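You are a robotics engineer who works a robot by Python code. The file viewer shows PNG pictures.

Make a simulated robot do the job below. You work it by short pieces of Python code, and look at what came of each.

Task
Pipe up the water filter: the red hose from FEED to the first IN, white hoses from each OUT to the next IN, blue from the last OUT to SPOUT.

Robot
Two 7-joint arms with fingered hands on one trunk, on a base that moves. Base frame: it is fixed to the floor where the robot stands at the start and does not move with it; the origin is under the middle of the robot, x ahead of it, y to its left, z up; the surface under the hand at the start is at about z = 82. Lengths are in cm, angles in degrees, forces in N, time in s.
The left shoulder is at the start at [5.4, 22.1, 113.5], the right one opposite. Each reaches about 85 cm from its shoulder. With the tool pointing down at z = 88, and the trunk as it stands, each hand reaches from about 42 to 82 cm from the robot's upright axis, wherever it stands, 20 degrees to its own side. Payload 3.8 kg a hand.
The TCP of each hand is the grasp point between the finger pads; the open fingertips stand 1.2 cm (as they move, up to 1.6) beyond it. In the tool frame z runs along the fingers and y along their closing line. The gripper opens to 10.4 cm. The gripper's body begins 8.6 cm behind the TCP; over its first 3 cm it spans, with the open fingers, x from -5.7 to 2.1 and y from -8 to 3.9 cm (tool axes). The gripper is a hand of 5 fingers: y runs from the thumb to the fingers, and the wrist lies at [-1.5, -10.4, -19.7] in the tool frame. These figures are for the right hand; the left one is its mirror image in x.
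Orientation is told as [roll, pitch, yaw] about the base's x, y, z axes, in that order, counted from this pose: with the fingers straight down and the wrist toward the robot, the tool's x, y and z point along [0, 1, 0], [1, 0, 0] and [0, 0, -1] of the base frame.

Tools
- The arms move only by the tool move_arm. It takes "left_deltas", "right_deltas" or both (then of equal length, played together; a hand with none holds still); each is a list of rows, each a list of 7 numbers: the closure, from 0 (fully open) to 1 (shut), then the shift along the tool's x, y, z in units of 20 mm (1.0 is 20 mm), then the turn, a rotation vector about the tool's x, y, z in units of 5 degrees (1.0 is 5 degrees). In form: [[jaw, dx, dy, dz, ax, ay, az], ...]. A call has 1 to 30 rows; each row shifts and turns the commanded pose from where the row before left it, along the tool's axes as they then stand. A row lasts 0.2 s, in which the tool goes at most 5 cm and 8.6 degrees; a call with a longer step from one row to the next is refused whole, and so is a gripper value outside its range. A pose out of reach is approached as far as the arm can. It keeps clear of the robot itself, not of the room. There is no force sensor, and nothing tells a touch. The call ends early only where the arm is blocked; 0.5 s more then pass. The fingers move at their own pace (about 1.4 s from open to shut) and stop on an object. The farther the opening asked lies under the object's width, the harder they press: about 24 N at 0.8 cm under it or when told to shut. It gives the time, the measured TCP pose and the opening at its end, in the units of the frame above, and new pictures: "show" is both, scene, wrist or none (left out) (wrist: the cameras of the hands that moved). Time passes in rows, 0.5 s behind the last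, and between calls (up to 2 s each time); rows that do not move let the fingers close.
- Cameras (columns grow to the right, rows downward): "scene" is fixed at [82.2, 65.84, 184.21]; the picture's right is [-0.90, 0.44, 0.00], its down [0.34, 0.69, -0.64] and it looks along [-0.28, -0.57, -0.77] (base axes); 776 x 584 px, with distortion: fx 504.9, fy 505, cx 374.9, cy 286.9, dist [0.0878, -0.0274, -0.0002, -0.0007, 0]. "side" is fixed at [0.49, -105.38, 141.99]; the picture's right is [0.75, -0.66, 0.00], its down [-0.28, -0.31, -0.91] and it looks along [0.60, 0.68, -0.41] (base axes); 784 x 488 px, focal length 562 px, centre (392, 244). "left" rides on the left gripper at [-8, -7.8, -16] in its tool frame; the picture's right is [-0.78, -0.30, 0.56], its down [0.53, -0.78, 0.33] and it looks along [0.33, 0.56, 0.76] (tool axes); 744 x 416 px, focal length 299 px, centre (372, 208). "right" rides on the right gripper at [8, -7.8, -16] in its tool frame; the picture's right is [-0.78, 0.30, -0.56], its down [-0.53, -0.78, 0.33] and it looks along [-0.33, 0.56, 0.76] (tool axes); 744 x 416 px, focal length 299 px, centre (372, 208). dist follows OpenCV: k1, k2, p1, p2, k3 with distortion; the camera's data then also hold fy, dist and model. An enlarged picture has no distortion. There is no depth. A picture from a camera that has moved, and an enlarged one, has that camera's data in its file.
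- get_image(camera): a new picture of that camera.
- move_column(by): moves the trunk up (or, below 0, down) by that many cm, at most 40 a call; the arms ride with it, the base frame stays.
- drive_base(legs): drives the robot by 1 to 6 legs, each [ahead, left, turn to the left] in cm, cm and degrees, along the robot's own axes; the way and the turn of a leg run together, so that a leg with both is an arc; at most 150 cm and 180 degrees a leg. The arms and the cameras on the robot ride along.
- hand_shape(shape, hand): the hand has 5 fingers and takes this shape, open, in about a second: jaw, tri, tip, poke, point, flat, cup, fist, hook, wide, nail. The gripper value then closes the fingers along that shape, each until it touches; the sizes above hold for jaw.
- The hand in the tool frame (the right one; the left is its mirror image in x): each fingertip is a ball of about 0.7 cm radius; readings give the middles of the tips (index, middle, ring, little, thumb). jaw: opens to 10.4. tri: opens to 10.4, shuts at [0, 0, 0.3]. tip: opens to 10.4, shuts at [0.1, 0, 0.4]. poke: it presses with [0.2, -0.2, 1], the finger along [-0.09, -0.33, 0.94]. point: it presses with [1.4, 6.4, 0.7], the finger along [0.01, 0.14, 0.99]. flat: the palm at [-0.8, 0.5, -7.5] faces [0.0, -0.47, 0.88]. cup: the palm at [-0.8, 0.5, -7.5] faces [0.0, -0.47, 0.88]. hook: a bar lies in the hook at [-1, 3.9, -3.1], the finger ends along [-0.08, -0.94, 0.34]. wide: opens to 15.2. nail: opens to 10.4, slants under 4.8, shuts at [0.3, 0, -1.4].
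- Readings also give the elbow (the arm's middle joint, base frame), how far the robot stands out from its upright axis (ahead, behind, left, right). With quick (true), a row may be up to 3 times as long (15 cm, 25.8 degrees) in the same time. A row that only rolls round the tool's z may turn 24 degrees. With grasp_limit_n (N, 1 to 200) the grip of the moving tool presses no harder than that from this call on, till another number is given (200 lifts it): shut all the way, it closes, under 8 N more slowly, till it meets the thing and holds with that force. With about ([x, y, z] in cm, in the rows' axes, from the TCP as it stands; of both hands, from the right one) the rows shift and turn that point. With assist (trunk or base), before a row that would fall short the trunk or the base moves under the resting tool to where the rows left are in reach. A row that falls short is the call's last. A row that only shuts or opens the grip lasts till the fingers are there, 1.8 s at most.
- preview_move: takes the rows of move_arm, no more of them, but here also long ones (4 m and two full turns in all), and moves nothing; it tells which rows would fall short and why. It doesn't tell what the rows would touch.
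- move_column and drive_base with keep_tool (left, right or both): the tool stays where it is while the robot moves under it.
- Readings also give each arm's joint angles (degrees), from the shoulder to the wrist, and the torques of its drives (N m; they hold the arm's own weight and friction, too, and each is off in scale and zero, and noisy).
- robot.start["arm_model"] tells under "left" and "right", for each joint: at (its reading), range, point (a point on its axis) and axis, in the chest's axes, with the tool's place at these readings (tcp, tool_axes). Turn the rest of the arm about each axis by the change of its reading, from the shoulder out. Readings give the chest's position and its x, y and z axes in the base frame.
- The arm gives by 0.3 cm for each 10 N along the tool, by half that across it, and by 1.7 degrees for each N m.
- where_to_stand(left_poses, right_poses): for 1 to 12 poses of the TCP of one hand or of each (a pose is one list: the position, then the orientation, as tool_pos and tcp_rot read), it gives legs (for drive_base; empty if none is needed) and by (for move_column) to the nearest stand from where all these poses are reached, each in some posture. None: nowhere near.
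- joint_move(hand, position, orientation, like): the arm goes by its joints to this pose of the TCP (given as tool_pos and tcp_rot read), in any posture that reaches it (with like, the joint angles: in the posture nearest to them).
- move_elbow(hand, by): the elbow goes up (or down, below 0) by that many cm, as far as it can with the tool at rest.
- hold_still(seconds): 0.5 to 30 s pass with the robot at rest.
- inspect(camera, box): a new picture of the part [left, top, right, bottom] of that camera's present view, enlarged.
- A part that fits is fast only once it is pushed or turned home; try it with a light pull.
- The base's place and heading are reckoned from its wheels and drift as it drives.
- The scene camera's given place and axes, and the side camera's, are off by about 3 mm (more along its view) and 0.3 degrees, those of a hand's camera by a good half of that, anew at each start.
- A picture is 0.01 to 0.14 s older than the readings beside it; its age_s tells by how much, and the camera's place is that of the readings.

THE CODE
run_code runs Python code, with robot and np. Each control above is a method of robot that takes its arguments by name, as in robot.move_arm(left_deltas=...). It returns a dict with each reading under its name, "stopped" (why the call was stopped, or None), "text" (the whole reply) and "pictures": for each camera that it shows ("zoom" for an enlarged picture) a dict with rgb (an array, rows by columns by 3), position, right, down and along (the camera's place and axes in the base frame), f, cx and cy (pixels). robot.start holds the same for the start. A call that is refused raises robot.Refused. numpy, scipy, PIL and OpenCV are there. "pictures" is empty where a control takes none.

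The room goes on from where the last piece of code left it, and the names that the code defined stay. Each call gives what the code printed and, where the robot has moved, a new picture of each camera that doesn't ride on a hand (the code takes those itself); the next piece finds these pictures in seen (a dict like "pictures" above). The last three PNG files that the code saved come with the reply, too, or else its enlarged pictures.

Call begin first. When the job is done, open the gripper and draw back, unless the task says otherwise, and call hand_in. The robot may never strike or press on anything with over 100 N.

Request:
begin()

```text
The code runs in /workdir/runs/start0.
clock: 0.0
left_tool_pos: [56.32, -3.81, 126.27]
left_tcp_rot: [0.0, 0.0, 0.0]
left_width: 10.35
left_shape: jaw
left_fingertips: [[-0.64, 5.79, 0.24], [1.08, 5.91, 0.43], [2.77, 6.06, 0.03], [4.29, 5.63, -1.92], [0.05, -5.88, 0.27]]
left_joint angles: [129.5, 4.2, -75.3, 57.2, -103.1, 98.4, -128.8]
left_joint torques: [14.28, 1.41, 5.69, -1.07, -0.46, -0.31, 0.15]
left_elbow: [30.23, 21.31, 128.96]
right_tool_pos: [31.44, -44.41, 121.96]
right_tcp_rot: [0.0, 0.0, -0.1]
right_width: 10.35
right_shape: jaw
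right_fingertips: [[0.52, 5.8, 0.34], [-1.13, 5.89, 0.38], [-2.76, 5.84, -0.03], [-4.31, 5.68, -1.85], [0.06, -5.94, 0.09]]
right_joint angles: [-3.3, 83.4, 74.6, 111.1, 95.3, -115.2, 16.4]
right_joint torques: [4.6, 11.59, 4.37, -0.2, -0.12, 0.81, -0.05]
right_elbow: [6.02, -51.37, 112.77]
trunk travel left (down, up): [-21.4, 24.2]
robot x, y, heading: [0.1, -0.22, 0.1]
stands out: [63.9, 31.6, 29.4, 57.4]
chest position: [1.48, 0.03, 114.12]
chest axes: [[0.9881, 0.0, -0.1541], [0.0, 1.0, 0.0001], [0.1541, -0.0001, 0.9881]]
at 0 s; pictures: scene, side
```

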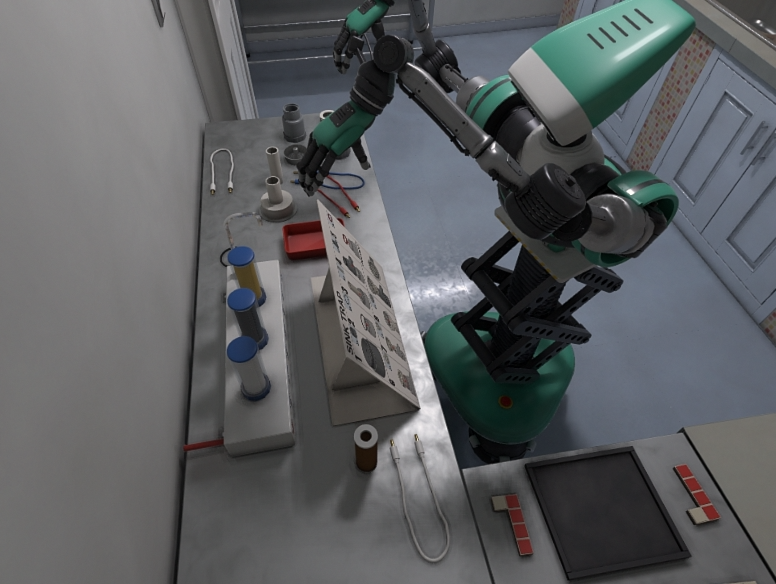

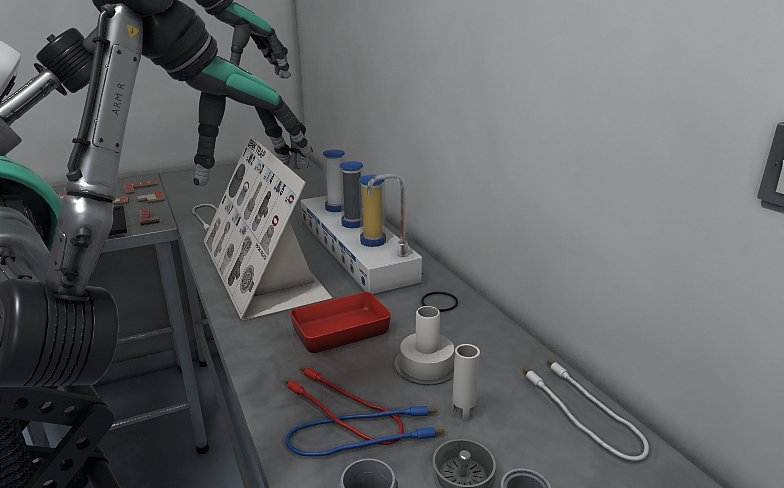

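```python
from PIL import Image
import json
print(robot.start.keys())
print(robot.start['arm_model'])
def save(p,name):
    Image.fromarray(np.asarray(p['rgb']).astype(np.uint8)).save(name)
r=robot.inspect(camera='side',box=[280,130,450,300]); save(r['pictures']['zoom'],'a.png')
r=robot.inspect(camera='scene',box=[170,220,430,480]); save(r['pictures']['zoom'],'b.png')
r=robot.inspect(camera='scene',box=[190,90,400,270]); save(r['pictures']['zoom'],'c.png')
print({k:v for k,v in r['pictures']['zoom'].items() if k!='rgb'})
```

```text
dict_keys(['stopped', 'text', 'clock', 'left_tool_pos', 'left_tcp_rot', 'left_width', 'left_shape', 'left_fingertips', 'left_joint angles', 'left_joint torques', 'left_elbow', 'right_tool_pos', 'right_tcp_rot', 'right_width', 'right_shape', 'right_fingertips', 'right_joint angles', 'right_joint torques', 'right_elbow', 'trunk travel left (down, up)', 'robot x, y, heading', 'stands out', 'chest position', 'chest axes', 'pictures', 'arm_model'])
{'left': {'at': [129.53, 4.21, -75.28, 57.18, -103.14, 98.4, -128.81], 'range': [[-66.0, 170.0], [-23.0, 147.0], [-147.0, 147.0], [2.0, 144.0], [-164.0, 164.0], [-115.0, 115.0], [-172.0, 172.0]], 'point': [[3.97, 15.22, 0.02], [3.97, 22.13, 0.02], [10.71, 22.77, 5.58], [26.11, 21.42, 19.27], [31.63, 15.06, 26.21], [38.92, -2.13, 38.4], [42.86, -2.13, 34.57]], 'axis': [[0.0, -1.0, 0.0001], [-0.6367, 0.0001, 0.7711], [-0.7691, -0.0734, -0.6349], [0.6301, -0.2536, -0.7339], [-0.3269, 0.7707, -0.5469], [0.5426, 0.6269, 0.5591], [-0.7177, 0.0002, 0.6963]], 'slides': [False, False, False, False, False, False, False], 'tcp': [52.28, -3.64, 20.53], 'tool_axes': [[0.0, 1.0, -0.0002], [0.9881, 0.0, 0.1541], [0.1541, -0.0002, -0.9881]]}, 'right': {'at': [-3.26, 83.43, 74.59, 111.13, 95.28, -115.17, 16.36], 'range':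 [[-66.0, 170.0], [-23.0, 147.0], [-147.0, 147.0], [2.0, 144.0], [-164.0, 164.0], [-115.0, 115.0], [-172.0, 172.0]], 'point': [[3.97, -15.19, 0.02], [3.97, -22.09, 0.03], [3.91, -30.8, -0.97], [4.73, -51.43, -0.52], [8.2, -51.61, 9.81], [14.9, -45.91, 30.31], [18.84, -45.92, 26.47]], 'axis': [[0.0, -1.0, 0.0001], [-0.9984, 0.0, 0.0566], [-0.0065, -0.9934, -0.1141], [-0.9476, -0.0304, 0.3181], [0.3003, 0.2554, 0.919], [0.1958, -0.9595, 0.2026], [0.7172, -0.0008, -0.6969]], 'slides': [False, False, False, False, False, False, False], 'tcp': [28.25, -44.43, 12.42], 'tool_axes': [[0.0005, 1.0, -0.0007], [0.9882, -0.0003, 0.1534], [0.1534, -0.0007, -0.9882]]}}
{'position': array([ 82.2 ,  65.84, 184.21]), 'right': array([-0.8971,  0.4418,  0.    ]), 'down': array([ 0.3405,  0.6915, -0.6371]), 'along': array([-0.2815, -0.5715, -0.7708]), 'f': 1658.1, 'cx': 646.8, 'cy': 638.3, 'age_s': 0.121}
at 0 s; pictures: a.png, b.png, c.png
```

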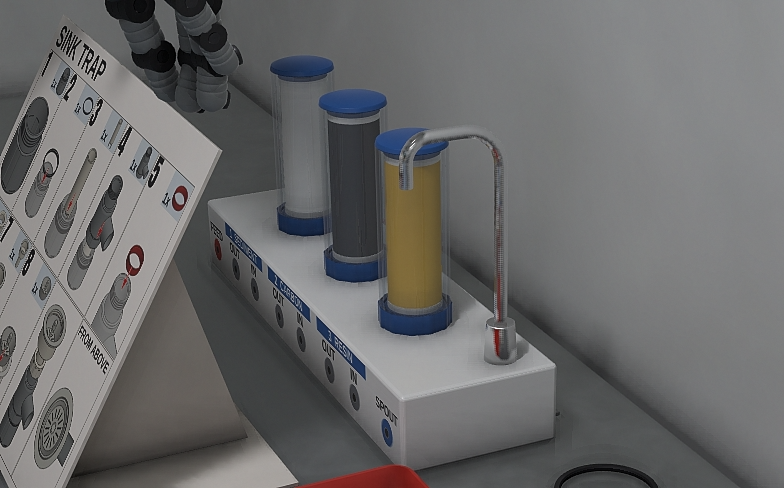

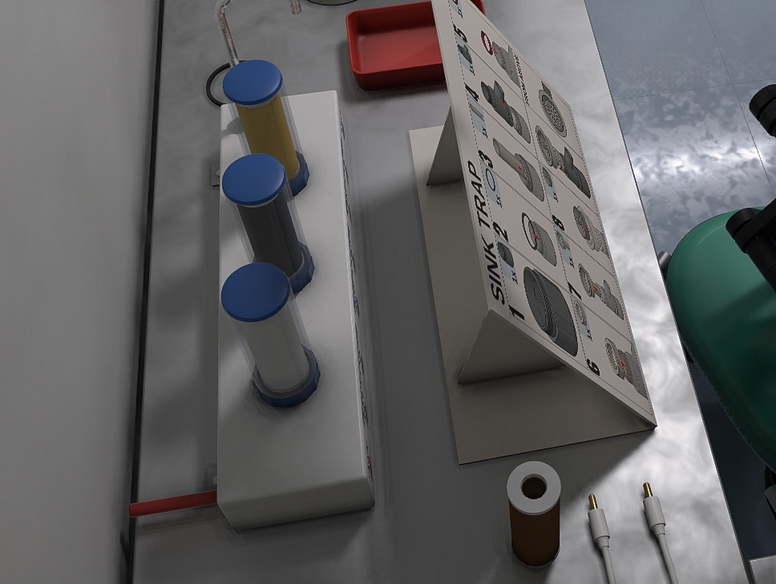

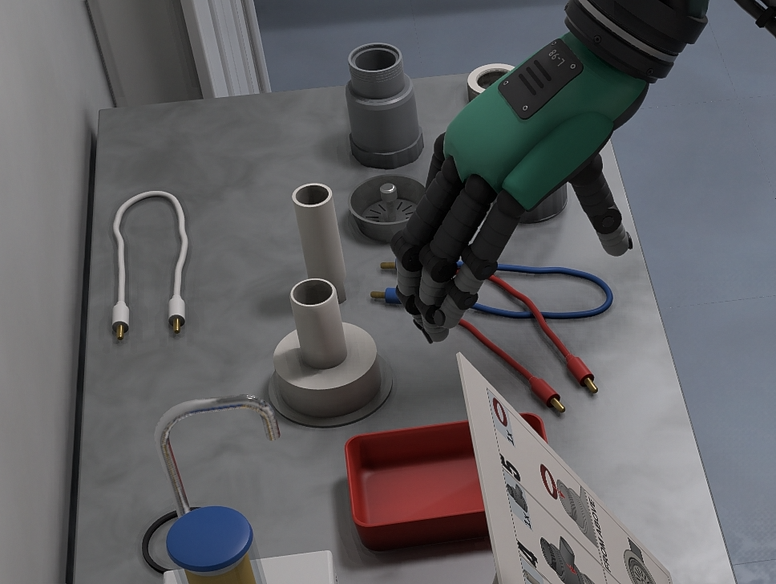

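```python
import cv2
from scipy.spatial.transform import Rotation as Rot
np.set_printoptions(precision=2,suppress=True,linewidth=160)
def ray(p,u,v):
    if 'dist' in p and p['dist'] is not None:
        K=np.array([[p['f'],0,p['cx']],[0,p.get('fy',p['f']),p['cy']],[0,0,1.]])
        xy=cv2.undistortPoints(np.array([[[u,v]]],float),K,np.array(p['dist'],float))[0,0]
    else: xy=[(u-p['cx'])/p['f'],(v-p['cy'])/p['f']]
    d=np.array(p['right'])*xy[0]+np.array(p['down'])*xy[1]+np.array(p['along'])
    return np.array(p['position'],float),d/np.linalg.norm(d)
def onz(p,u,v,z=82):
    o,d=ray(p,u,v); return o+d*(z-o[2])/d[2]
def onplane(p,u,v,P,n):
    o,d=ray(p,u,v); return o+d*np.dot(np.array(P)-o,n)/np.dot(d,n)
def tri(*obs):
    A=np.zeros((3,3));b=np.zeros(3);rs=[]
    for p,u,v in obs:
        o,d=ray(p,u,v);M=np.eye(3)-np.outer(d,d);A+=M;b+=M@o;rs.append((o,M))
    X=np.linalg.solve(A,b)
    return X,[round(float(np.linalg.norm(M@(X-o))),2) for o,M in rs]
def proj(p,X):
    X=np.array(X,float)-np.array(p['position'])
    c=np.array([X@np.array(p['right']),X@np.array(p['down']),X@np.array(p['along'])])
    if 'dist' in p and p['dist'] is not None:
        K=np.array([[p['f'],0,p['cx']],[0,p.get('fy',p['f']),p['cy']],[0,0,1.]])
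        return cv2.projectPoints(c[None],np.zeros(3),np.zeros(3),K,np.array(p['dist'],float))[0].ravel()
    return np.array([p['cx']+p['f']*c[0]/c[2],p['cy']+p['f']*c[1]/c[2]])
S0=robot.start['pictures']['scene'];D0=robot.start['pictures']['side']
print({k:v for k,v in S0.items() if k!='rgb'})
for n,(u,v) in dict(unit_fl=(294,444),unit_bl=(230,457),signFL=(420,408),signBL=(331,423),signBR=(310,278),cart=(367,466),w1a=(392,440),w1b=(417,436),w1loop=(432,561),w2a=(213,194),w2b=(230,192),w2loop=(221,149),red1=(348,216),red2=(358,210),edge1=(470,500),edge2=(380,200),wall=(183,500),tfar=(210,123)).items():
    print(n,onz(S0,u,v))
L=robot.get_image(camera='left')['pictures']['left'];save(L,'a.png')
R=robot.get_image(camera='right')['pictures']['right'];save(R,'b.png')
print({k:v for k,v in L.items() if k!='rgb'})
```

```text
{'position': array([ 82.2 ,  65.84, 184.21]), 'right': array([-0.9 ,  0.44,  0.  ]), 'down': array([ 0.34,  0.69, -0.64]), 'along': array([-0.28, -0.57, -0.77]), 'f': 504.9, 'cx': 374.9, 'cy': 286.9, 'fy': 505.0, 'dist': array([ 0.09, -0.03, -0.  , -0.  ,  0.  ]), 'model': 'radial', 'age_s': 0.121}
unit_fl [78.56 20.54 82.  ]
unit_bl [91.02 17.24 82.  ]
signFL [51.18 25.16 82.  ]
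signBL [69.94 19.75 82.  ]
signBR [ 59.01 -20.33  82.  ]
cart [66.97 31.35 82.  ]
w1a [59.98 28.83 82.  ]
w1b [54.87 30.37 82.  ]
w1loop [63.75 51.49 82.  ]
w2a [ 72.97 -64.81  82.  ]
w2b [ 68.09 -63.52  82.  ]
w2loop [ 64.52 -86.03  82.  ]
red1 [ 39.98 -37.92  82.  ]
red2 [ 36.21 -38.99  82.  ]
edge1 [51.94 45.85 82.  ]
edge2 [ 28.27 -40.12  82.  ]
wall [101.12  21.28  82.  ]
tfar [  63.79 -102.32   82.  ]
{'position': array([ 48.6 , -11.71, 142.29]), 'right': array([-0.3 , -0.78, -0.56]), 'down': array([-0.78,  0.53, -0.33]), 'along': array([ 0.56,  0.33, -0.76]), 'f': 299.4, 'cx': 372.0, 'cy': 208.0, 'age_s': 0.121}
at 0 s; pictures: a.png, b.png
```

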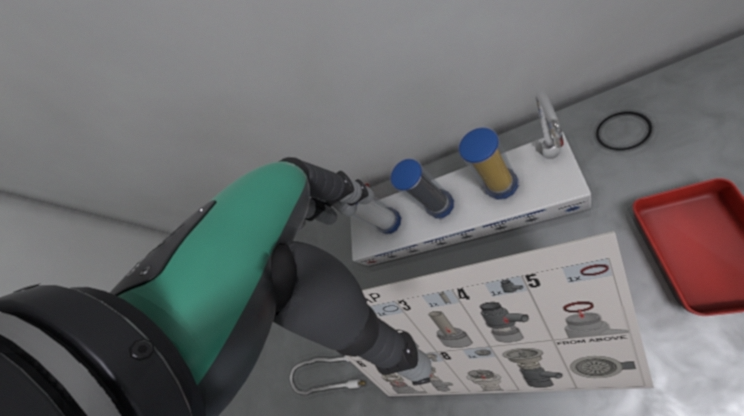

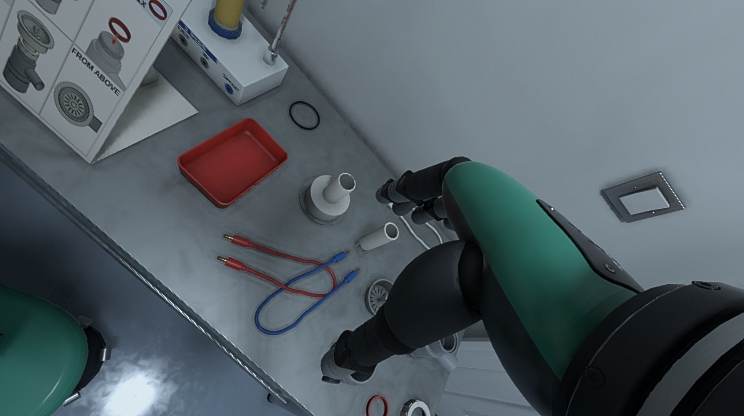

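```python
def zoom(cam,box,name=None):
    p=robot.inspect(camera=cam,box=list(map(int,box)))['pictures']['zoom']
    if name: save(p,name)
    return p
Z1=zoom('side',[295,190,385,290],'a.png')
Z2=zoom('right',[140,0,300,110],'b.png')
Z3=zoom('side',[130,0,340,200],'c.png')
th=np.radians(-15.4)
U=np.array([np.cos(th),np.sin(th),0]);V=np.array([-np.sin(th),np.cos(th),0]);Zv=np.array([0,0,1.])
def c(X): X=np.array(X);return np.array([X@U,X@V,X[2]])
X,e=tri((S0,318,202),(D0,303,181),(L,615,233));print('sign top right',c(X),e)
X,e=tri((S0,345,355),(D0,251,138));print('sign top left',c(X),e)
X,e=tri((S0,241,256),(D0,373,179),(L,479,145));print('cart3 top',c(X),e)
X,e=tri((S0,242,349),(D0,334,153));print('cart1 top',c(X),e)
X,e=tri((S0,278,261),(D0,368,270),(L,591,195));print('unit top front right',c(X),e)
print(proj(D0,L['position']),proj(D0,R['position']),proj(S0,L['position']),proj(S0,R['position']))
```

```text
sign top right [ 58.13  -2.94 108.74] [0.28, 0.1, 0.24]
sign top left [ 57.95  37.8  108.11] [0.08, 0.08]
cart3 top [ 76.3   6.2 103.9] [0.24, 0.41, 0.23]
cart1 top [ 76.56  30.1  103.87] [0.16, 0.16]
unit top front right [69.86 -5.42 88.49] [0.23, 0.2, 0.15]
[233.41 -13.82] [137.85  28.16] [350.27  58.09] [408.73   0.8 ]
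at 0 s; pictures: a.png, b.png, c.png
```

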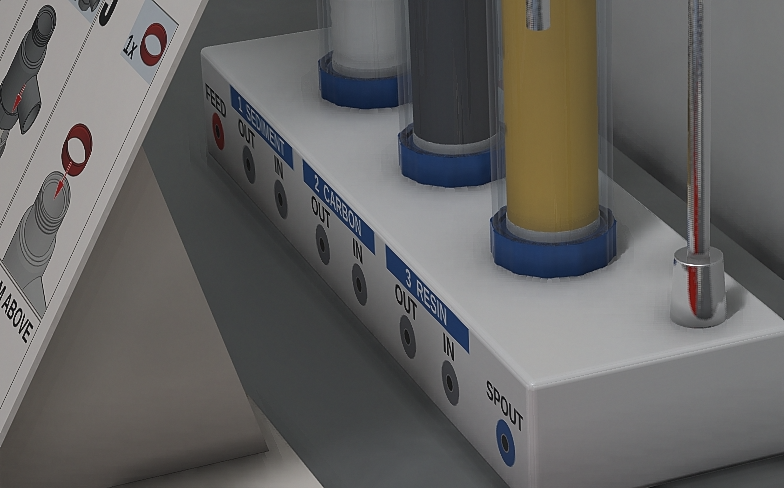

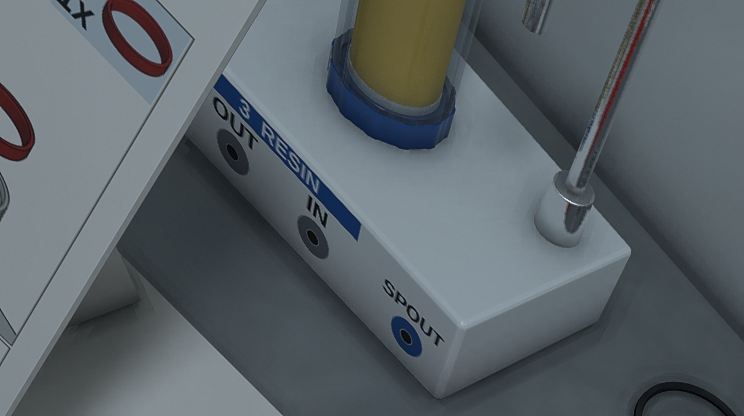

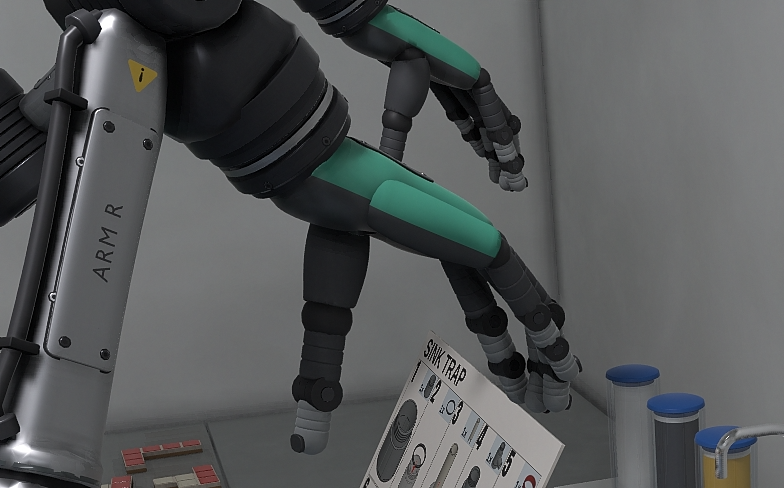

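```python
def jaw(hand,cl,**k):
    return robot.move_arm(**{hand+'_deltas':[[cl,0,0,0,0,0,0]]},**k)
ims=[]
for sh in ['tri','tip','nail']:
    r=robot.hand_shape(shape=sh,hand='right');print(sh,'open',r['right_fingertips'],r['right_width'])
    for cl in [0.6,0.88]:
        r=jaw('right',cl);print(cl,r['right_fingertips'],r['right_width'])
    a=zoom('side',[150,20,340,200])['rgb'];b=robot.get_image(camera='right')['pictures']['right']['rgb']
    im=np.zeros((488,784+744,3),np.uint8);im[:a.shape[0],:a.shape[1]]=a;im[:416,784:]=b
    Image.fromarray(im).save(sh+'.png')
    jaw('right',0)
print(r['text'])
```

```text
tri open [[0.76, 5.78, 0.33], [-0.93, 5.92, 0.45], [-2.54, -0.82, -4.97], [-3.63, -0.89, -5.49], [0.06, -5.94, 0.09]] 10.22
0.6 [[0.88, 2.5, 0.33], [-0.94, 2.6, 0.28], [-2.5, -0.71, -5.64], [-3.63, -0.76, -6.21], [0.0, -2.37, 0.35]] 3.73
0.88 [[0.87, 1.34, 0.38], [-0.76, 1.29, 0.24], [-2.47, -0.77, -5.43], [-3.56, -0.94, -6.25], [0.03, -1.38, 0.36]] 1.34
tip open [[0.05, 5.81, 0.2], [-0.91, -0.28, -4.5], [-2.47, -0.77, -5.43], [-3.63, -0.74, -6.24], [-0.01, -5.99, 0.13]] 9.0
0.6 [[0.0, 2.8, 0.43], [-0.94, -0.4, -4.7], [-2.46, -0.62, -5.64], [-3.73, -0.79, -6.21], [0.04, -2.89, 0.28]] 4.15
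0.88 [[0.16, 1.08, 0.4], [-0.92, -0.41, -4.81], [-2.46, -0.62, -5.64], [-3.59, -0.72, -6.15], [0.04, -1.24, 0.22]] 1.08
nail open [[0.03, 5.81, 0.24], [-0.9, -0.41, -4.7], [-2.46, -0.62, -5.64], [-3.68, -0.74, -6.19], [-0.01, -5.88, 0.19]] 10.34
0.6 [[0.08, 2.89, -1.39], [-0.9, -0.41, -4.7], [-2.49, -0.61, -5.54], [-3.73, -0.83, -6.12], [0.1, -2.74, -1.51]] 4.21
0.88 [[0.25, 1.34, -1.31], [-0.9, -0.41, -4.7], [-2.49, -0.61, -5.54], [-3.72, -0.75, -6.2], [0.22, -1.39, -1.59]] 1.14
clock: 19.7
left_tool_pos: [56.32, -3.81, 126.27]
left_tcp_rot: [0.0, 0.0, 0.0]
left_width: 10.35
left_shape: jaw
left_fingertips: [[-0.64, 5.79, 0.24], [1.08, 5.91, 0.43], [2.77, 6.06, 0.03], [4.29, 5.63, -1.92], [0.05, -5.88, 0.27]]
left_joint angles: [129.5, 4.2, -75.3, 57.2, -103.1, 98.4, -128.8]
left_joint torques: [14.35, 1.18, 5.68, -1.12, -0.49, -0.36, 0.05]
left_elbow: [30.23, 21.31, 128.96]
right_tool_pos: [31.44, -44.41, 121.96]
right_tcp_rot: [0.0, 0.0, -0.1]
right_width: 1.14
right_shape: nail
right_fingertips: [[0.25, 1.34, -1.31], [-0.9, -0.41, -4.7], [-2.49, -0.61, -5.54], [-3.72, -0.75, -6.2], [0.22, -1.39, -1.59]]
right_joint angles: [-3.3, 83.4, 74.6, 111.1, 95.3, -115.2, 16.4]
right_joint torques: [4.44, 11.8, 4.51, -0.5, -0.07, 0.8, -0.04]
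right_elbow: [6.1, -51.42, 113.11]
right joints allow a turn about the tool's z of: [10.0, -50.0]
trunk travel left (down, up): [-21.4, 24.2]
robot x, y, heading: [0.1, -0.22, 0.1]
stands out: [63.9, 31.6, 29.4, 57.4]
chest position: [1.48, 0.03, 114.12]
chest axes: [[0.9881, 0.0, -0.1541], [0.0, 1.0, 0.0001], [0.1541, -0.0001, 0.9881]]
at 25 s; pictures: scene, side, tri.png, tip.png, nail.png
```

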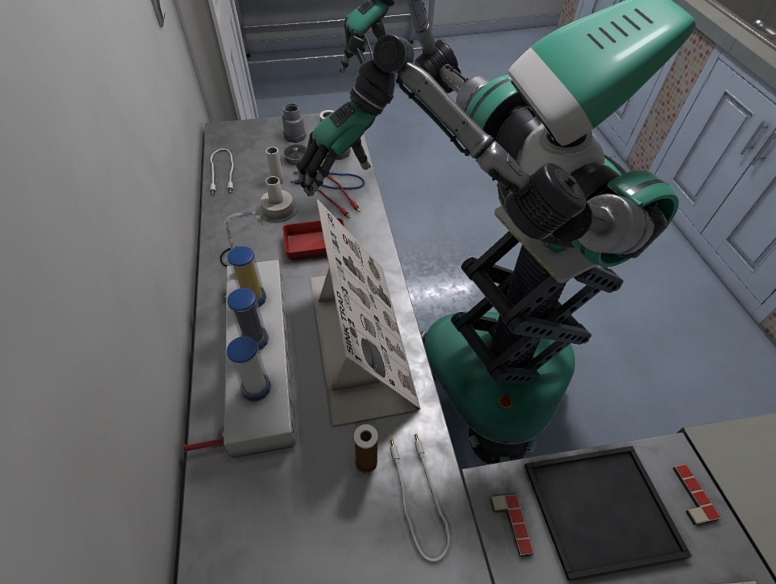

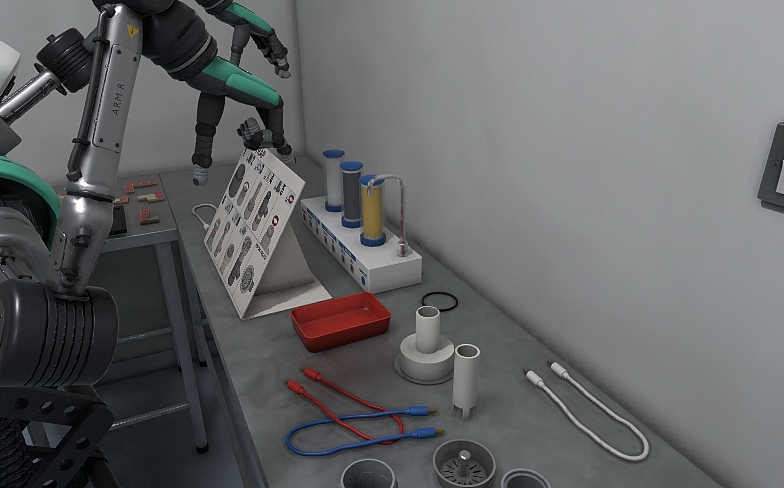

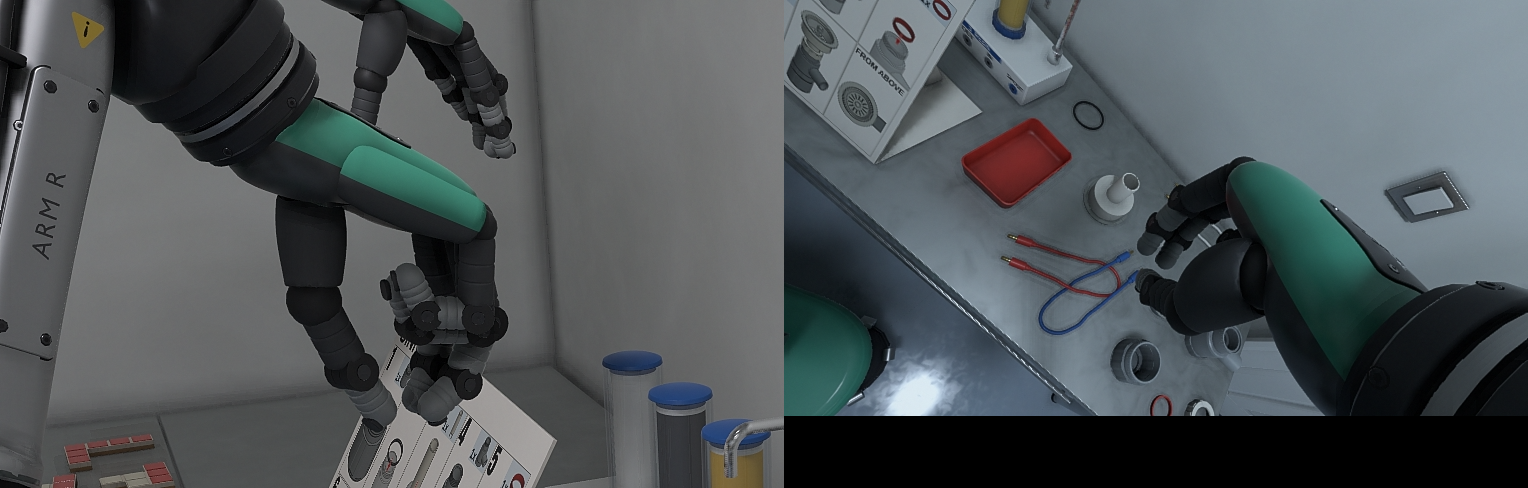

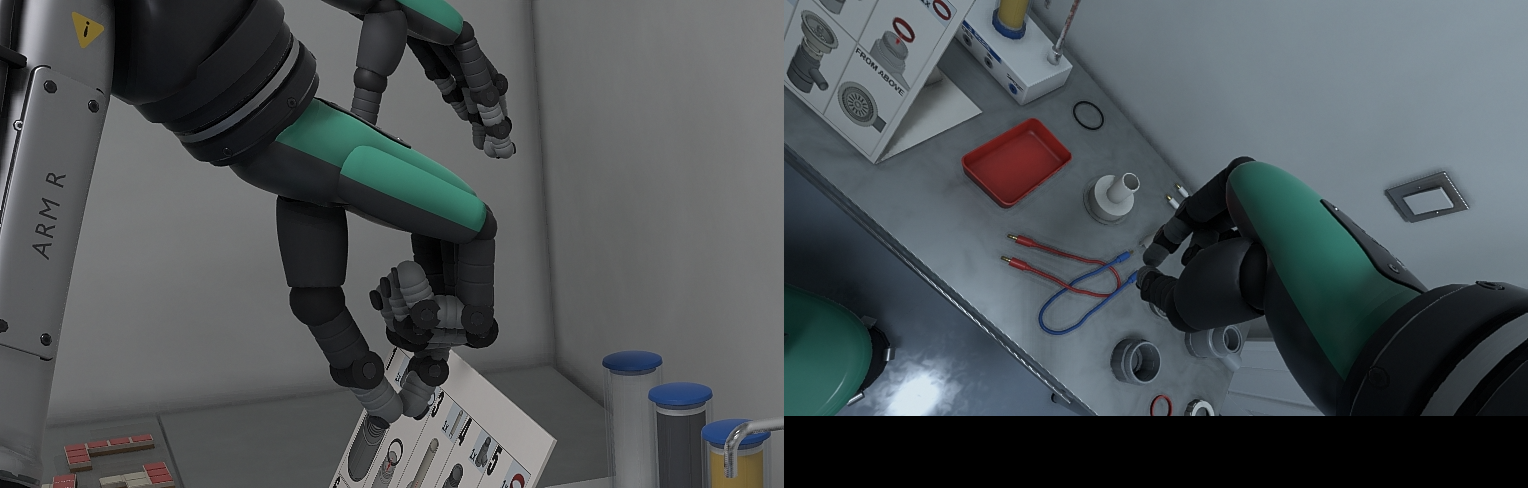

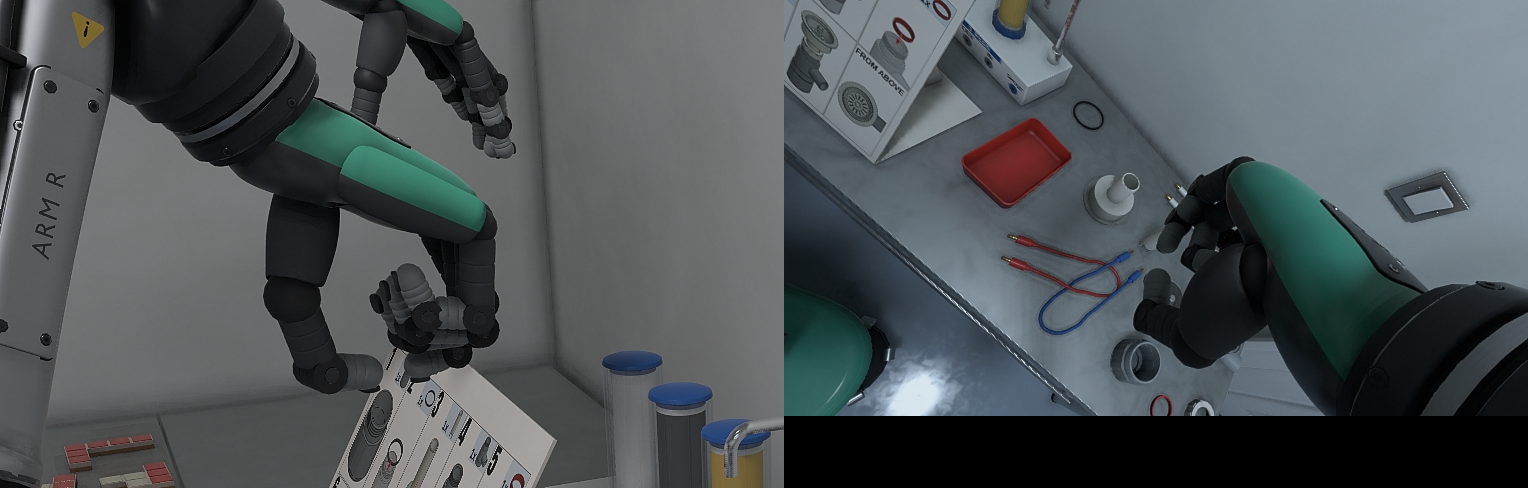

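```python
R0=np.array([[0,1,0],[1,0,0],[0,0,-1.]]).T
def rpy2R(a): return Rot.from_euler('xyz',a,degrees=True).as_matrix()@R0
def R2rpy(R): return Rot.from_matrix(R@R0.T).as_euler('xyz',degrees=True)
def b(u,v,z): return U*u+V*v+Zv*z
ST={'r':None}; CL={'left':0.0,'right':0.0}
def upd(r):
    ST['r']=r
    if r.get('stopped'): print('STOPPED:',r['stopped'])
    return r
def pose(h):
    r=ST['r'];return np.array(r[h+'_tool_pos'],float),rpy2R(r[h+'_tcp_rot'])
def mkrows(p0,Ra,p1,Rb,cl,step=3.0,astep=7.0,n=None):
    rv=Rot.from_matrix(Ra.T@Rb).as_rotvec()
    if n is None: n=int(max(1,np.ceil(np.linalg.norm(p1-p0)/step),np.ceil(np.degrees(np.linalg.norm(rv))/astep)))
    rows=[];Rc=Ra.copy();dR=Rot.from_rotvec(rv/n).as_matrix()
    for i in range(n):
        d=Rc.T@(p1-p0)/n/2.0
        rows.append([float(cl)]+[float(x) for x in d]+[float(x) for x in np.degrees(rv/n)/5]);Rc=Rc@dR
    return rows
def status(h):
    r=ST['r'];p,Rm=pose(h)
    print(h,'uvz',c(p),'rpy',r[h+'_tcp_rot'],'w',r[h+'_width'],'elbow',c(r[h+'_elbow']),'q',r[h+'_joint angles'])
def go(h,p=None,Rm=None,cl=None,step=3.0,astep=7.0,quiet=False,**k):
    p0,Ra=pose(h)
    p=p0 if p is None else np.array(p,float);Rm=Ra if Rm is None else Rm
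    if cl is not None: CL[h]=cl
    rows=mkrows(p0,Ra,p,Rm,CL[h],step,astep)
    for i in range(0,len(rows),30):
        r=upd(robot.move_arm(**{h+'_deltas':rows[i:i+30]},**k))
        if r['stopped']: break
    p1,Rb=pose(h);e=np.linalg.norm(p1-p);ea=np.degrees(Rot.from_matrix(Rb.T@Rm).magnitude())
    if not quiet or e>0.5 or ea>2: status(h);print('  err %.2f cm %.1f deg'%(e,ea))
    return e<0.5 and ea<2.5 and not r['stopped']
def prev(h,p,Rm):
    p0,Ra=pose(h);r=robot.preview_move(**{h+'_deltas':mkrows(p0,Ra,np.array(p,float),Rm,CL[h],6,12)});return r
def grip(h,cl,**k):
    CL[h]=cl;r=upd(robot.move_arm(**{h+'_deltas':[[cl,0,0,0,0,0,0]]},**k));print(h,'width',r[h+'_width'],r[h+'_fingertips']);return r
def img(cam,name=None):
    p=robot.get_image(camera=cam)['pictures'][cam]
    if name: save(p,name)
    return p
upd(robot.hand_shape(shape='jaw',hand='right'))
print(prev('left',[55,25,132],rpy2R([0,0,0]))['text'])
print(robot.move_arm.__doc__)
```

```text
every row is in reach
left fingertips at the last pose, as now bent (base frame): [[60.8, 24.5, 131.8], [60.9, 26.2, 131.7], [61.0, 27.9, 132.1], [60.7, 29.4, 134.0], [49.1, 25.1, 131.9]]
None
at 29 s; pictures: scene, side
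```

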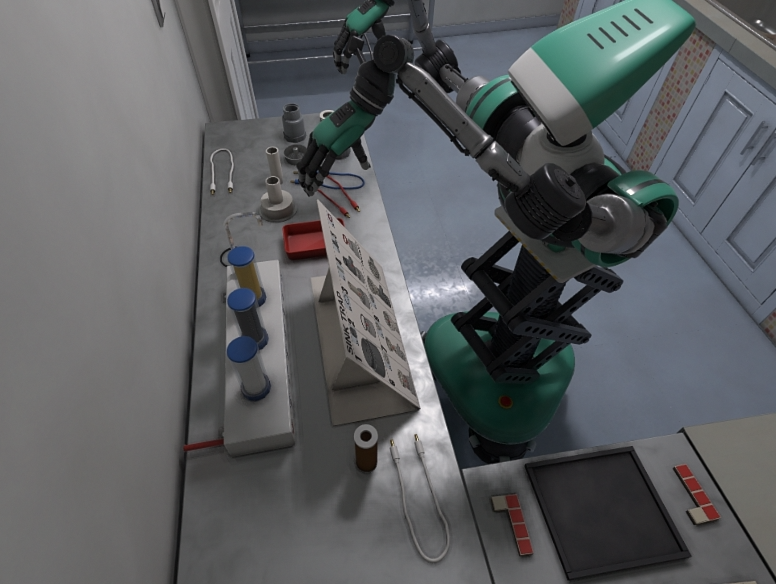

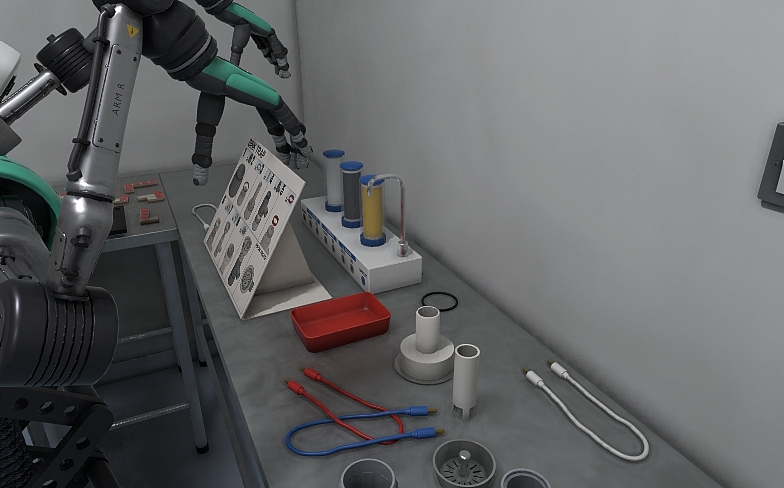

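```python
r=upd(robot.move_column(by=8));print(r['chest position'],r['chest axes'])
go('left',[50,30,130],rpy2R([0,0,0]))
L1=img('left','a.png')
print(prev('left',[45,35,130],rpy2R([0,0,45]))['text'])
zoom('side',[0,280,260,488],'b.png')
zoom('scene',[390,290,640,520],'c.png')
```

```text
[-0.8, 0.01, 122.09] [[0.9974, 0.0, -0.0726], [0.0, 1.0, 0.0002], [0.0726, -0.0002, 0.9974]]
left uvz [ 40.1   42.26 130.3 ] rpy [0.0, 0.0, 0.0] w 10.37 elbow [  4.62  49.29 130.23] q [122.0, 60.9, -77.2, 93.1, -94.2, 95.0, -148.5]
  err 0.34 cm 0.0 deg
every row is in reach
left fingertips at the last pose, as now bent (base frame): [[49.5, 38.7, 129.7], [48.3, 39.9, 129.6], [47.2, 41.2, 130.0], [45.9, 42.0, 131.9], [40.8, 30.8, 129.8]]
at 38 s; pictures: scene, side, a.png, b.png, c.png
```

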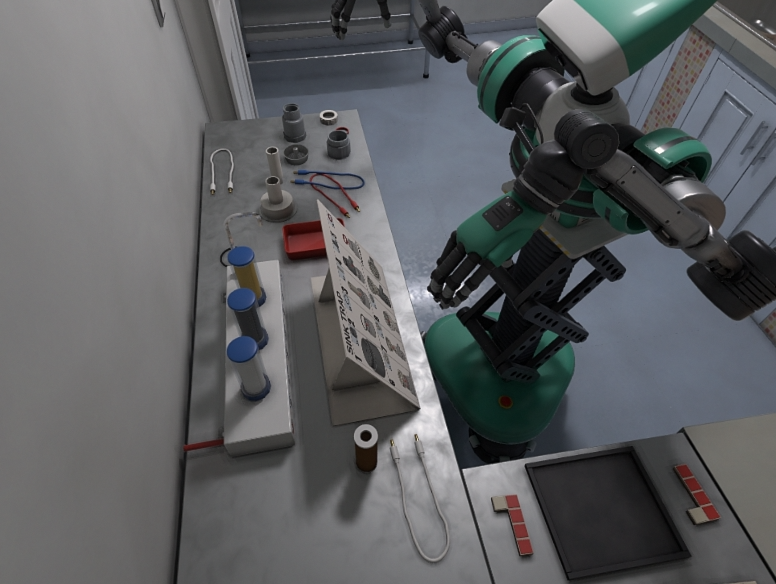

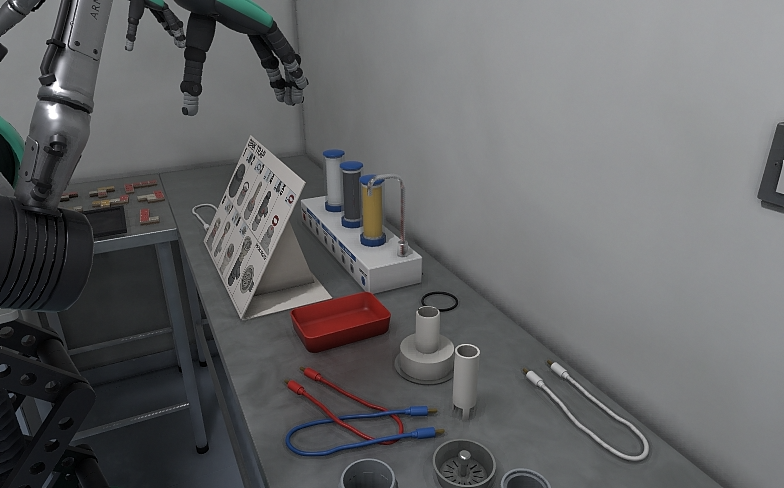

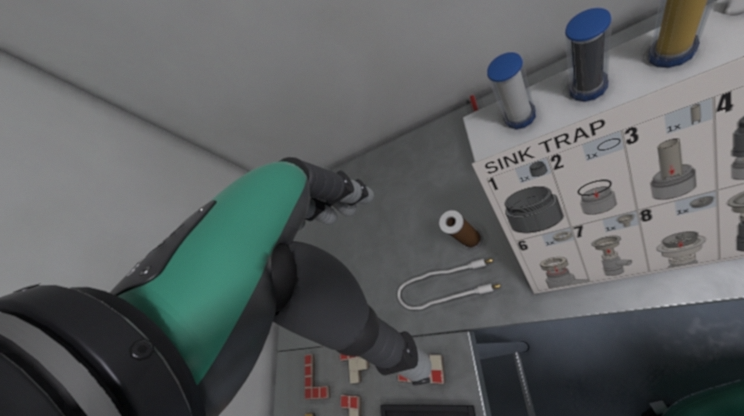

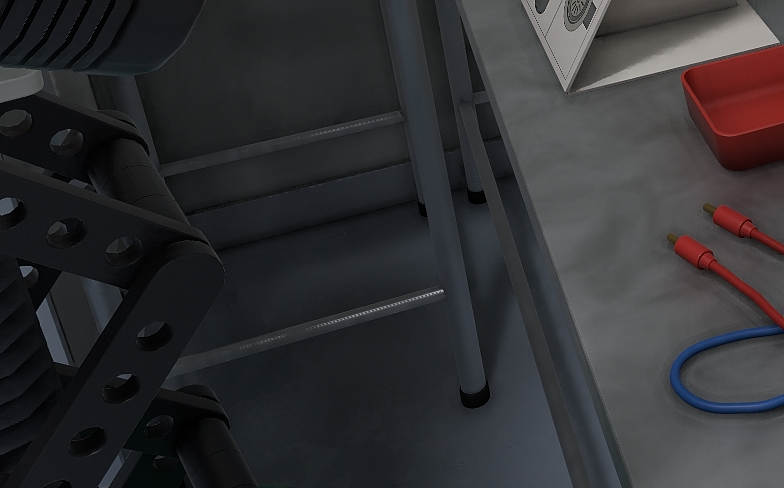

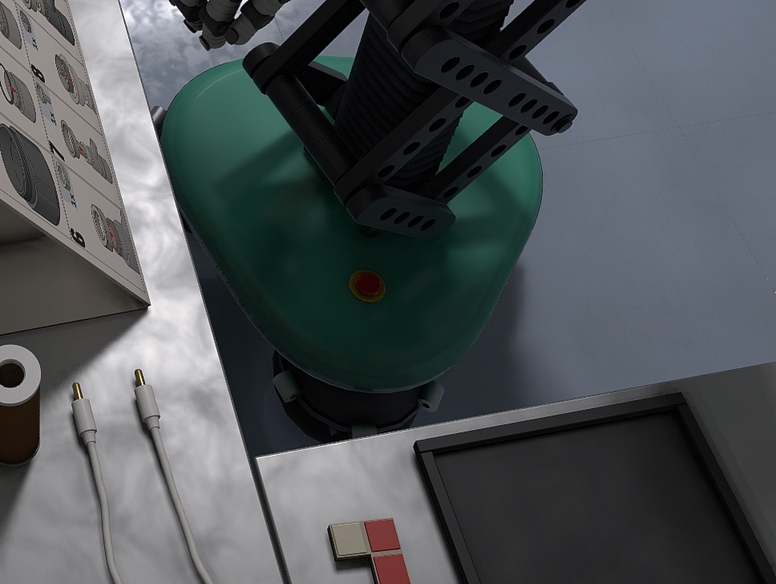

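```python
SA=zoom('scene',[290,185,440,435],'a.png')
DA=zoom('side',[190,125,345,330],'b.png')
LA=zoom('left',[450,80,744,310],'c.png')
print(SA['rgb'].shape,DA['rgb'].shape,LA['rgb'].shape)
```

```text
(584, 776, 3) (488, 784, 3) (416, 744, 3)
at 42 s; pictures: a.png, b.png, c.png
```

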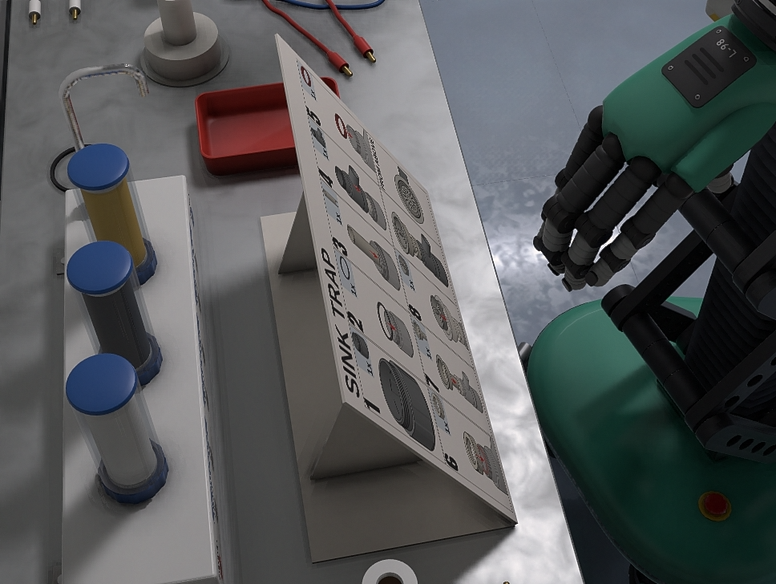

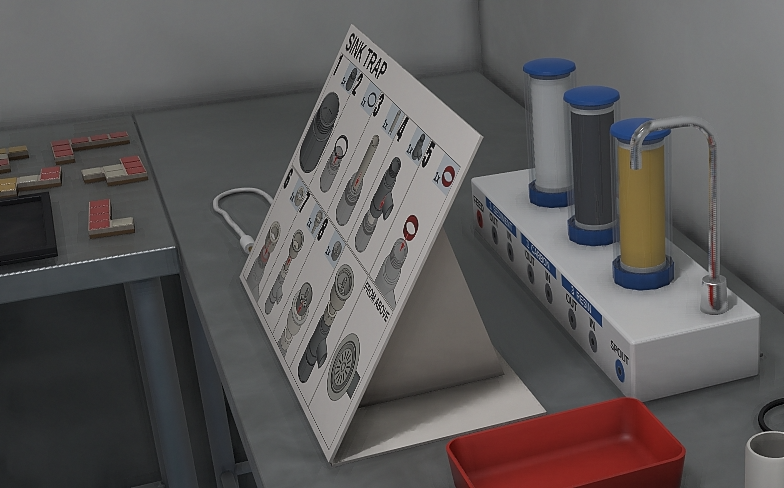

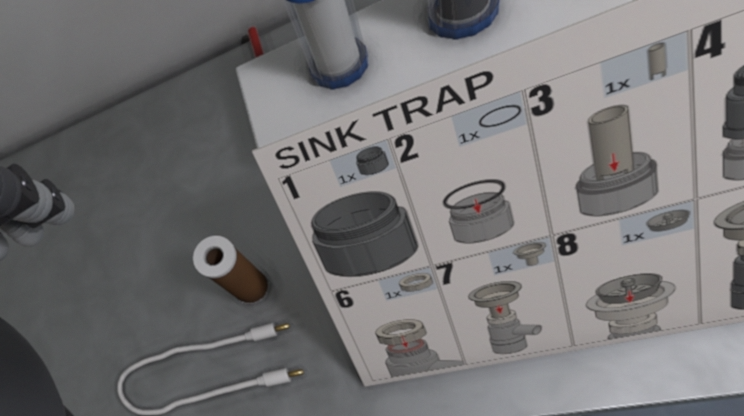

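```python
TL,e=tri((SA,344,402),(DA,351,25),(LA,254,151));print('TL',c(TL),e)
TR,e=tri((SA,278,35),(DA,481,136));print('TR',c(TR),e)
BL,e=tri((SA,516,523),(DA,240,276),(LA,365,386));print('BL',c(BL),e)
BR,e=tri((SA,427,189),(DA,330,462));print('BR',c(BR),e)
FR,e=tri((SA,261,217),(DA,545,411));print('FootBR',c(FR),e)
print('FootBL',c(onz(SA,313,561,82.2)))
print('rib',c(onz(SA,309,477,82.3)),c(onz(SA,278,273,82.3)),c(onz(DA,503,373,82.3)))
X,e=tri((L1,451,221),(S0,365,435));print('cart top',c(X),e)
print('corner',c(onz(DA,478,72)),c(onz(DA,134,114)),c(onz(DA,177,247)),c(onz(S0,463,468)))
def frame(y,z):
    z=np.array(z,float);z/=np.linalg.norm(z);y=np.array(y,float);y=y-z*(y@z);y/=np.linalg.norm(y);return np.column_stack([np.cross(y,z),y,z])
dn=(BL+BR)/2-(TL+TR)/2;dn/=np.linalg.norm(dn);al=TL-TR;al/=np.linalg.norm(al);nb=np.cross(dn,al)
print(c(dn),c(al),c(nb))
Rs=frame(nb,dn);print(R2rpy(Rs))
Ps=(TL+TR)/2+dn*3.5
print(c(Ps))
for d in [8,0]:
    print(prev('left',Ps-dn*d,Rs)['text'])
print(robot.where_to_stand(left_poses=[list(Ps)+list(R2rpy(Rs)),list(Ps-dn*8)+list(R2rpy(Rs))])['text'])
```

```text
TL [ 57.9   38.65 108.64] [0.11, 0.09, 0.12]
TR [ 58.09  -3.44 108.7 ] [0.25, 0.25]
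BL [43.03 38.59 82.8 ] [0.2, 0.18, 0.2]
BR [43.18 -3.82 82.91] [0.33, 0.33]
FootBR [62.26 -3.44 82.66] [0.24, 0.24]
FootBL [61.86 38.3  82.2 ]
rib [61.08 29.84 82.3 ] [61.08  4.69 82.3 ] [61.69  5.62 82.3 ]
cart top [56.27 47.37 95.37] [0.08, 0.08]
corner [ 92.55 108.01  82.  ] [ 38.99 108.41  82.  ] [38.18 51.78 82.  ] [37.38 51.95 82.  ]
[-0.5  -0.01 -0.87] [-0.  1. -0.] [ 0.87  0.   -0.5 ]
[ -0.33  29.98 -15.2 ]
[ 56.25  17.58 105.64]
left hand would fall short: row 7 (row 7: joint 7 at its end (1 is at the shoulder); short by 3.7 cm and 3.0 degrees; no clear posture reaches the last pose from here; it does with the base 10.0 cm ahead and 0.0 to the left; it does with the tool turned by [12.0, -25.0, -11.0] degrees about the base axes; with assist the robot looks for a place from which the rows are in reach)
left fingertips at the last pose, as now bent (base frame): [[67.2, -0.8, 109.3], [67.7, 0.8, 109.2], [68.4, 2.4, 109.4], [69.5, 3.6, 111.2], [57.6, 2.4, 115.3]]
every row is in reach
left fingertips at the last pose, as now bent (base frame): [[63.3, 0.2, 102.4], [63.8, 1.8, 102.2], [64.5, 3.4, 102.5], [65.6, 4.7, 104.3], [53.8, 3.4, 108.3]]
legs: [[7.5, -7.5, 0.0], [0.0, 0.0, -15.0]]
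by: 0.0
at 45 s; pictures: scene, side
```

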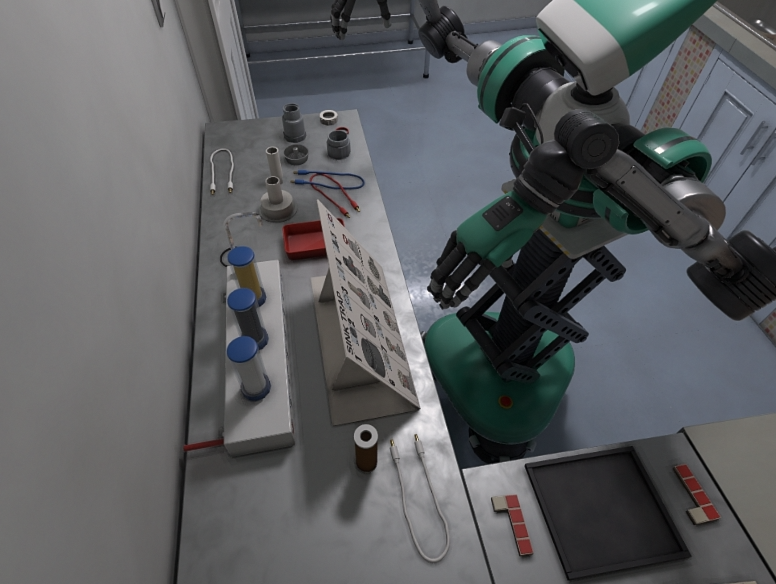

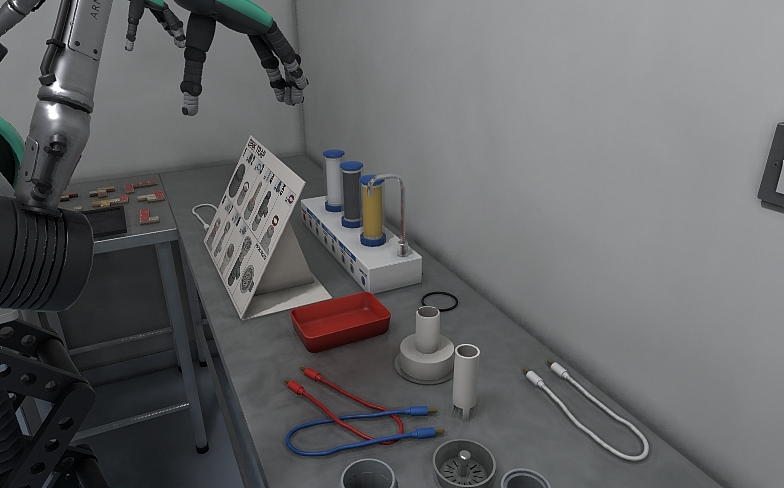

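```python
AM=robot.start['arm_model']
from scipy.optimize import least_squares
def fk(h,q,chest=None):
    m=AM[h];Rr=np.eye(3);t=np.zeros(3);pts=[]
    for i in range(7):
        a=np.array(m['axis'][i]);a=a/np.linalg.norm(a);p=np.array(m['point'][i])
        pts.append(Rr@p+t)
        Ri=Rot.from_rotvec(a*np.radians(q[i]-m['at'][i])).as_matrix()
        t=Rr@(p-Ri@p)+t;Rr=Rr@Ri
    P=Rr@np.array(m['tcp'])+t;Rt=Rr@np.array(m['tool_axes']).T
    if chest is None: chest=curchest()
    cp,cR=chest
    return cR@P+cp,cR@Rt,[cR@x+cp for x in pts]
def curchest():
    r=ST['r'];return np.array(r['chest position']),np.array(r['chest axes']).T
def ik(h,p,Rm,q0,chest=None,wm=0.02):
    if chest is None: chest=curchest()
    rg=np.array(AM[h]['range']);mid=rg.mean(1);hw=(rg[:,1]-rg[:,0])/2
    def f(q):
        P,Rt,_=fk(h,q,chest)
        return np.r_[P-p,Rot.from_matrix(Rm@Rt.T).as_rotvec()*30,wm*((q-mid)/hw)**3*10]
    s=least_squares(f,np.clip(q0,rg[:,0]+.1,rg[:,1]-.1),bounds=(rg[:,0],rg[:,1]),max_nfev=60)
    return s.x,np.linalg.norm(s.fun[:6]),np.min(np.minimum(s.x-rg[:,0],rg[:,1]-s.x))
def iks(h,p,Rm,chest=None,n=10,seed=0):
    rg=np.array(AM[h]['range']);rs=np.random.RandomState(seed);out=[]
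    for i in range(n):
        q,e,m=ik(h,p,Rm,rs.uniform(rg[:,0],rg[:,1]),chest)
        if e<0.3 and not any(np.abs(q-o[0]).max()<15 for o in out): out.append((q,e,m))
    return sorted(out,key=lambda o:-o[2])
for h in ['left','right']:
    P,Rt,pts=fk(h,ST['r'][h+'_joint angles']);print(P,pose(h)[0],R2rpy(Rt),pts[3],ST['r'][h+'_elbow'])
def base():
    x,y,hd=ST['r']['robot x, y, heading'];return c([x,y,0])[:2],hd-np.degrees(th)
def drive(u,v,hd=0,**k):
    x,y,h0=ST['r']['robot x, y, heading'];d=b(u,v,0)[:2]-[x,y];a=np.radians(h0)
    f=d@[np.cos(a),np.sin(a)];l=d@[-np.sin(a),np.cos(a)];t=hd+np.degrees(th)-h0
    legs=[]
    if np.hypot(f,l)>0.3: legs.append([float(f),float(l),0.])
    if abs(t)>0.5: legs.append([0.,0.,float(t)])
    if legs: r=upd(robot.drive_base(legs=legs,**k))
    print('base',base(),ST['r']['stands out'])
drive(0,0,0)
drive(6,8,0)
status('left');status('right')
```

```text
[ 49.85  30.14 130.37] [ 49.88  30.09 130.3 ] [ 0.02 -0.05 -0.01] [ 17.5   46.22 130.25] [17.54, 46.29, 130.23]
[ 31.27 -44.46 129.95] [ 31.37 -44.49 129.95] [ 0.04  0.2  -0.06] [  5.5  -51.35 121.1 ] [5.57, -51.08, 121.08]
base (array([-0.33, -0.01]), np.float64(-0.10000000000000142)) [57.5, 34.6, 53.2, 57.4]
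base (array([6.58, 8.16]), np.float64(-0.3000000000000007)) [57.4, 38.4, 53.1, 57.6]
left uvz [ 56.4   38.03 130.41] rpy [0.0, 0.0, -15.3] w 10.37 elbow [ 23.99  54.27 130.26] q [122.0, 61.0, -77.3, 93.1, -94.2, 95.0, -148.5]
right uvz [ 37.67 -36.63 130.  ] rpy [0.0, 0.1, -15.5] w 9.44 elbow [ 11.61 -43.26 121.23] q [21.3, 83.3, 43.5, 109.3, 91.7, -114.5, 16.1]
at 51 s; pictures: scene, side
```

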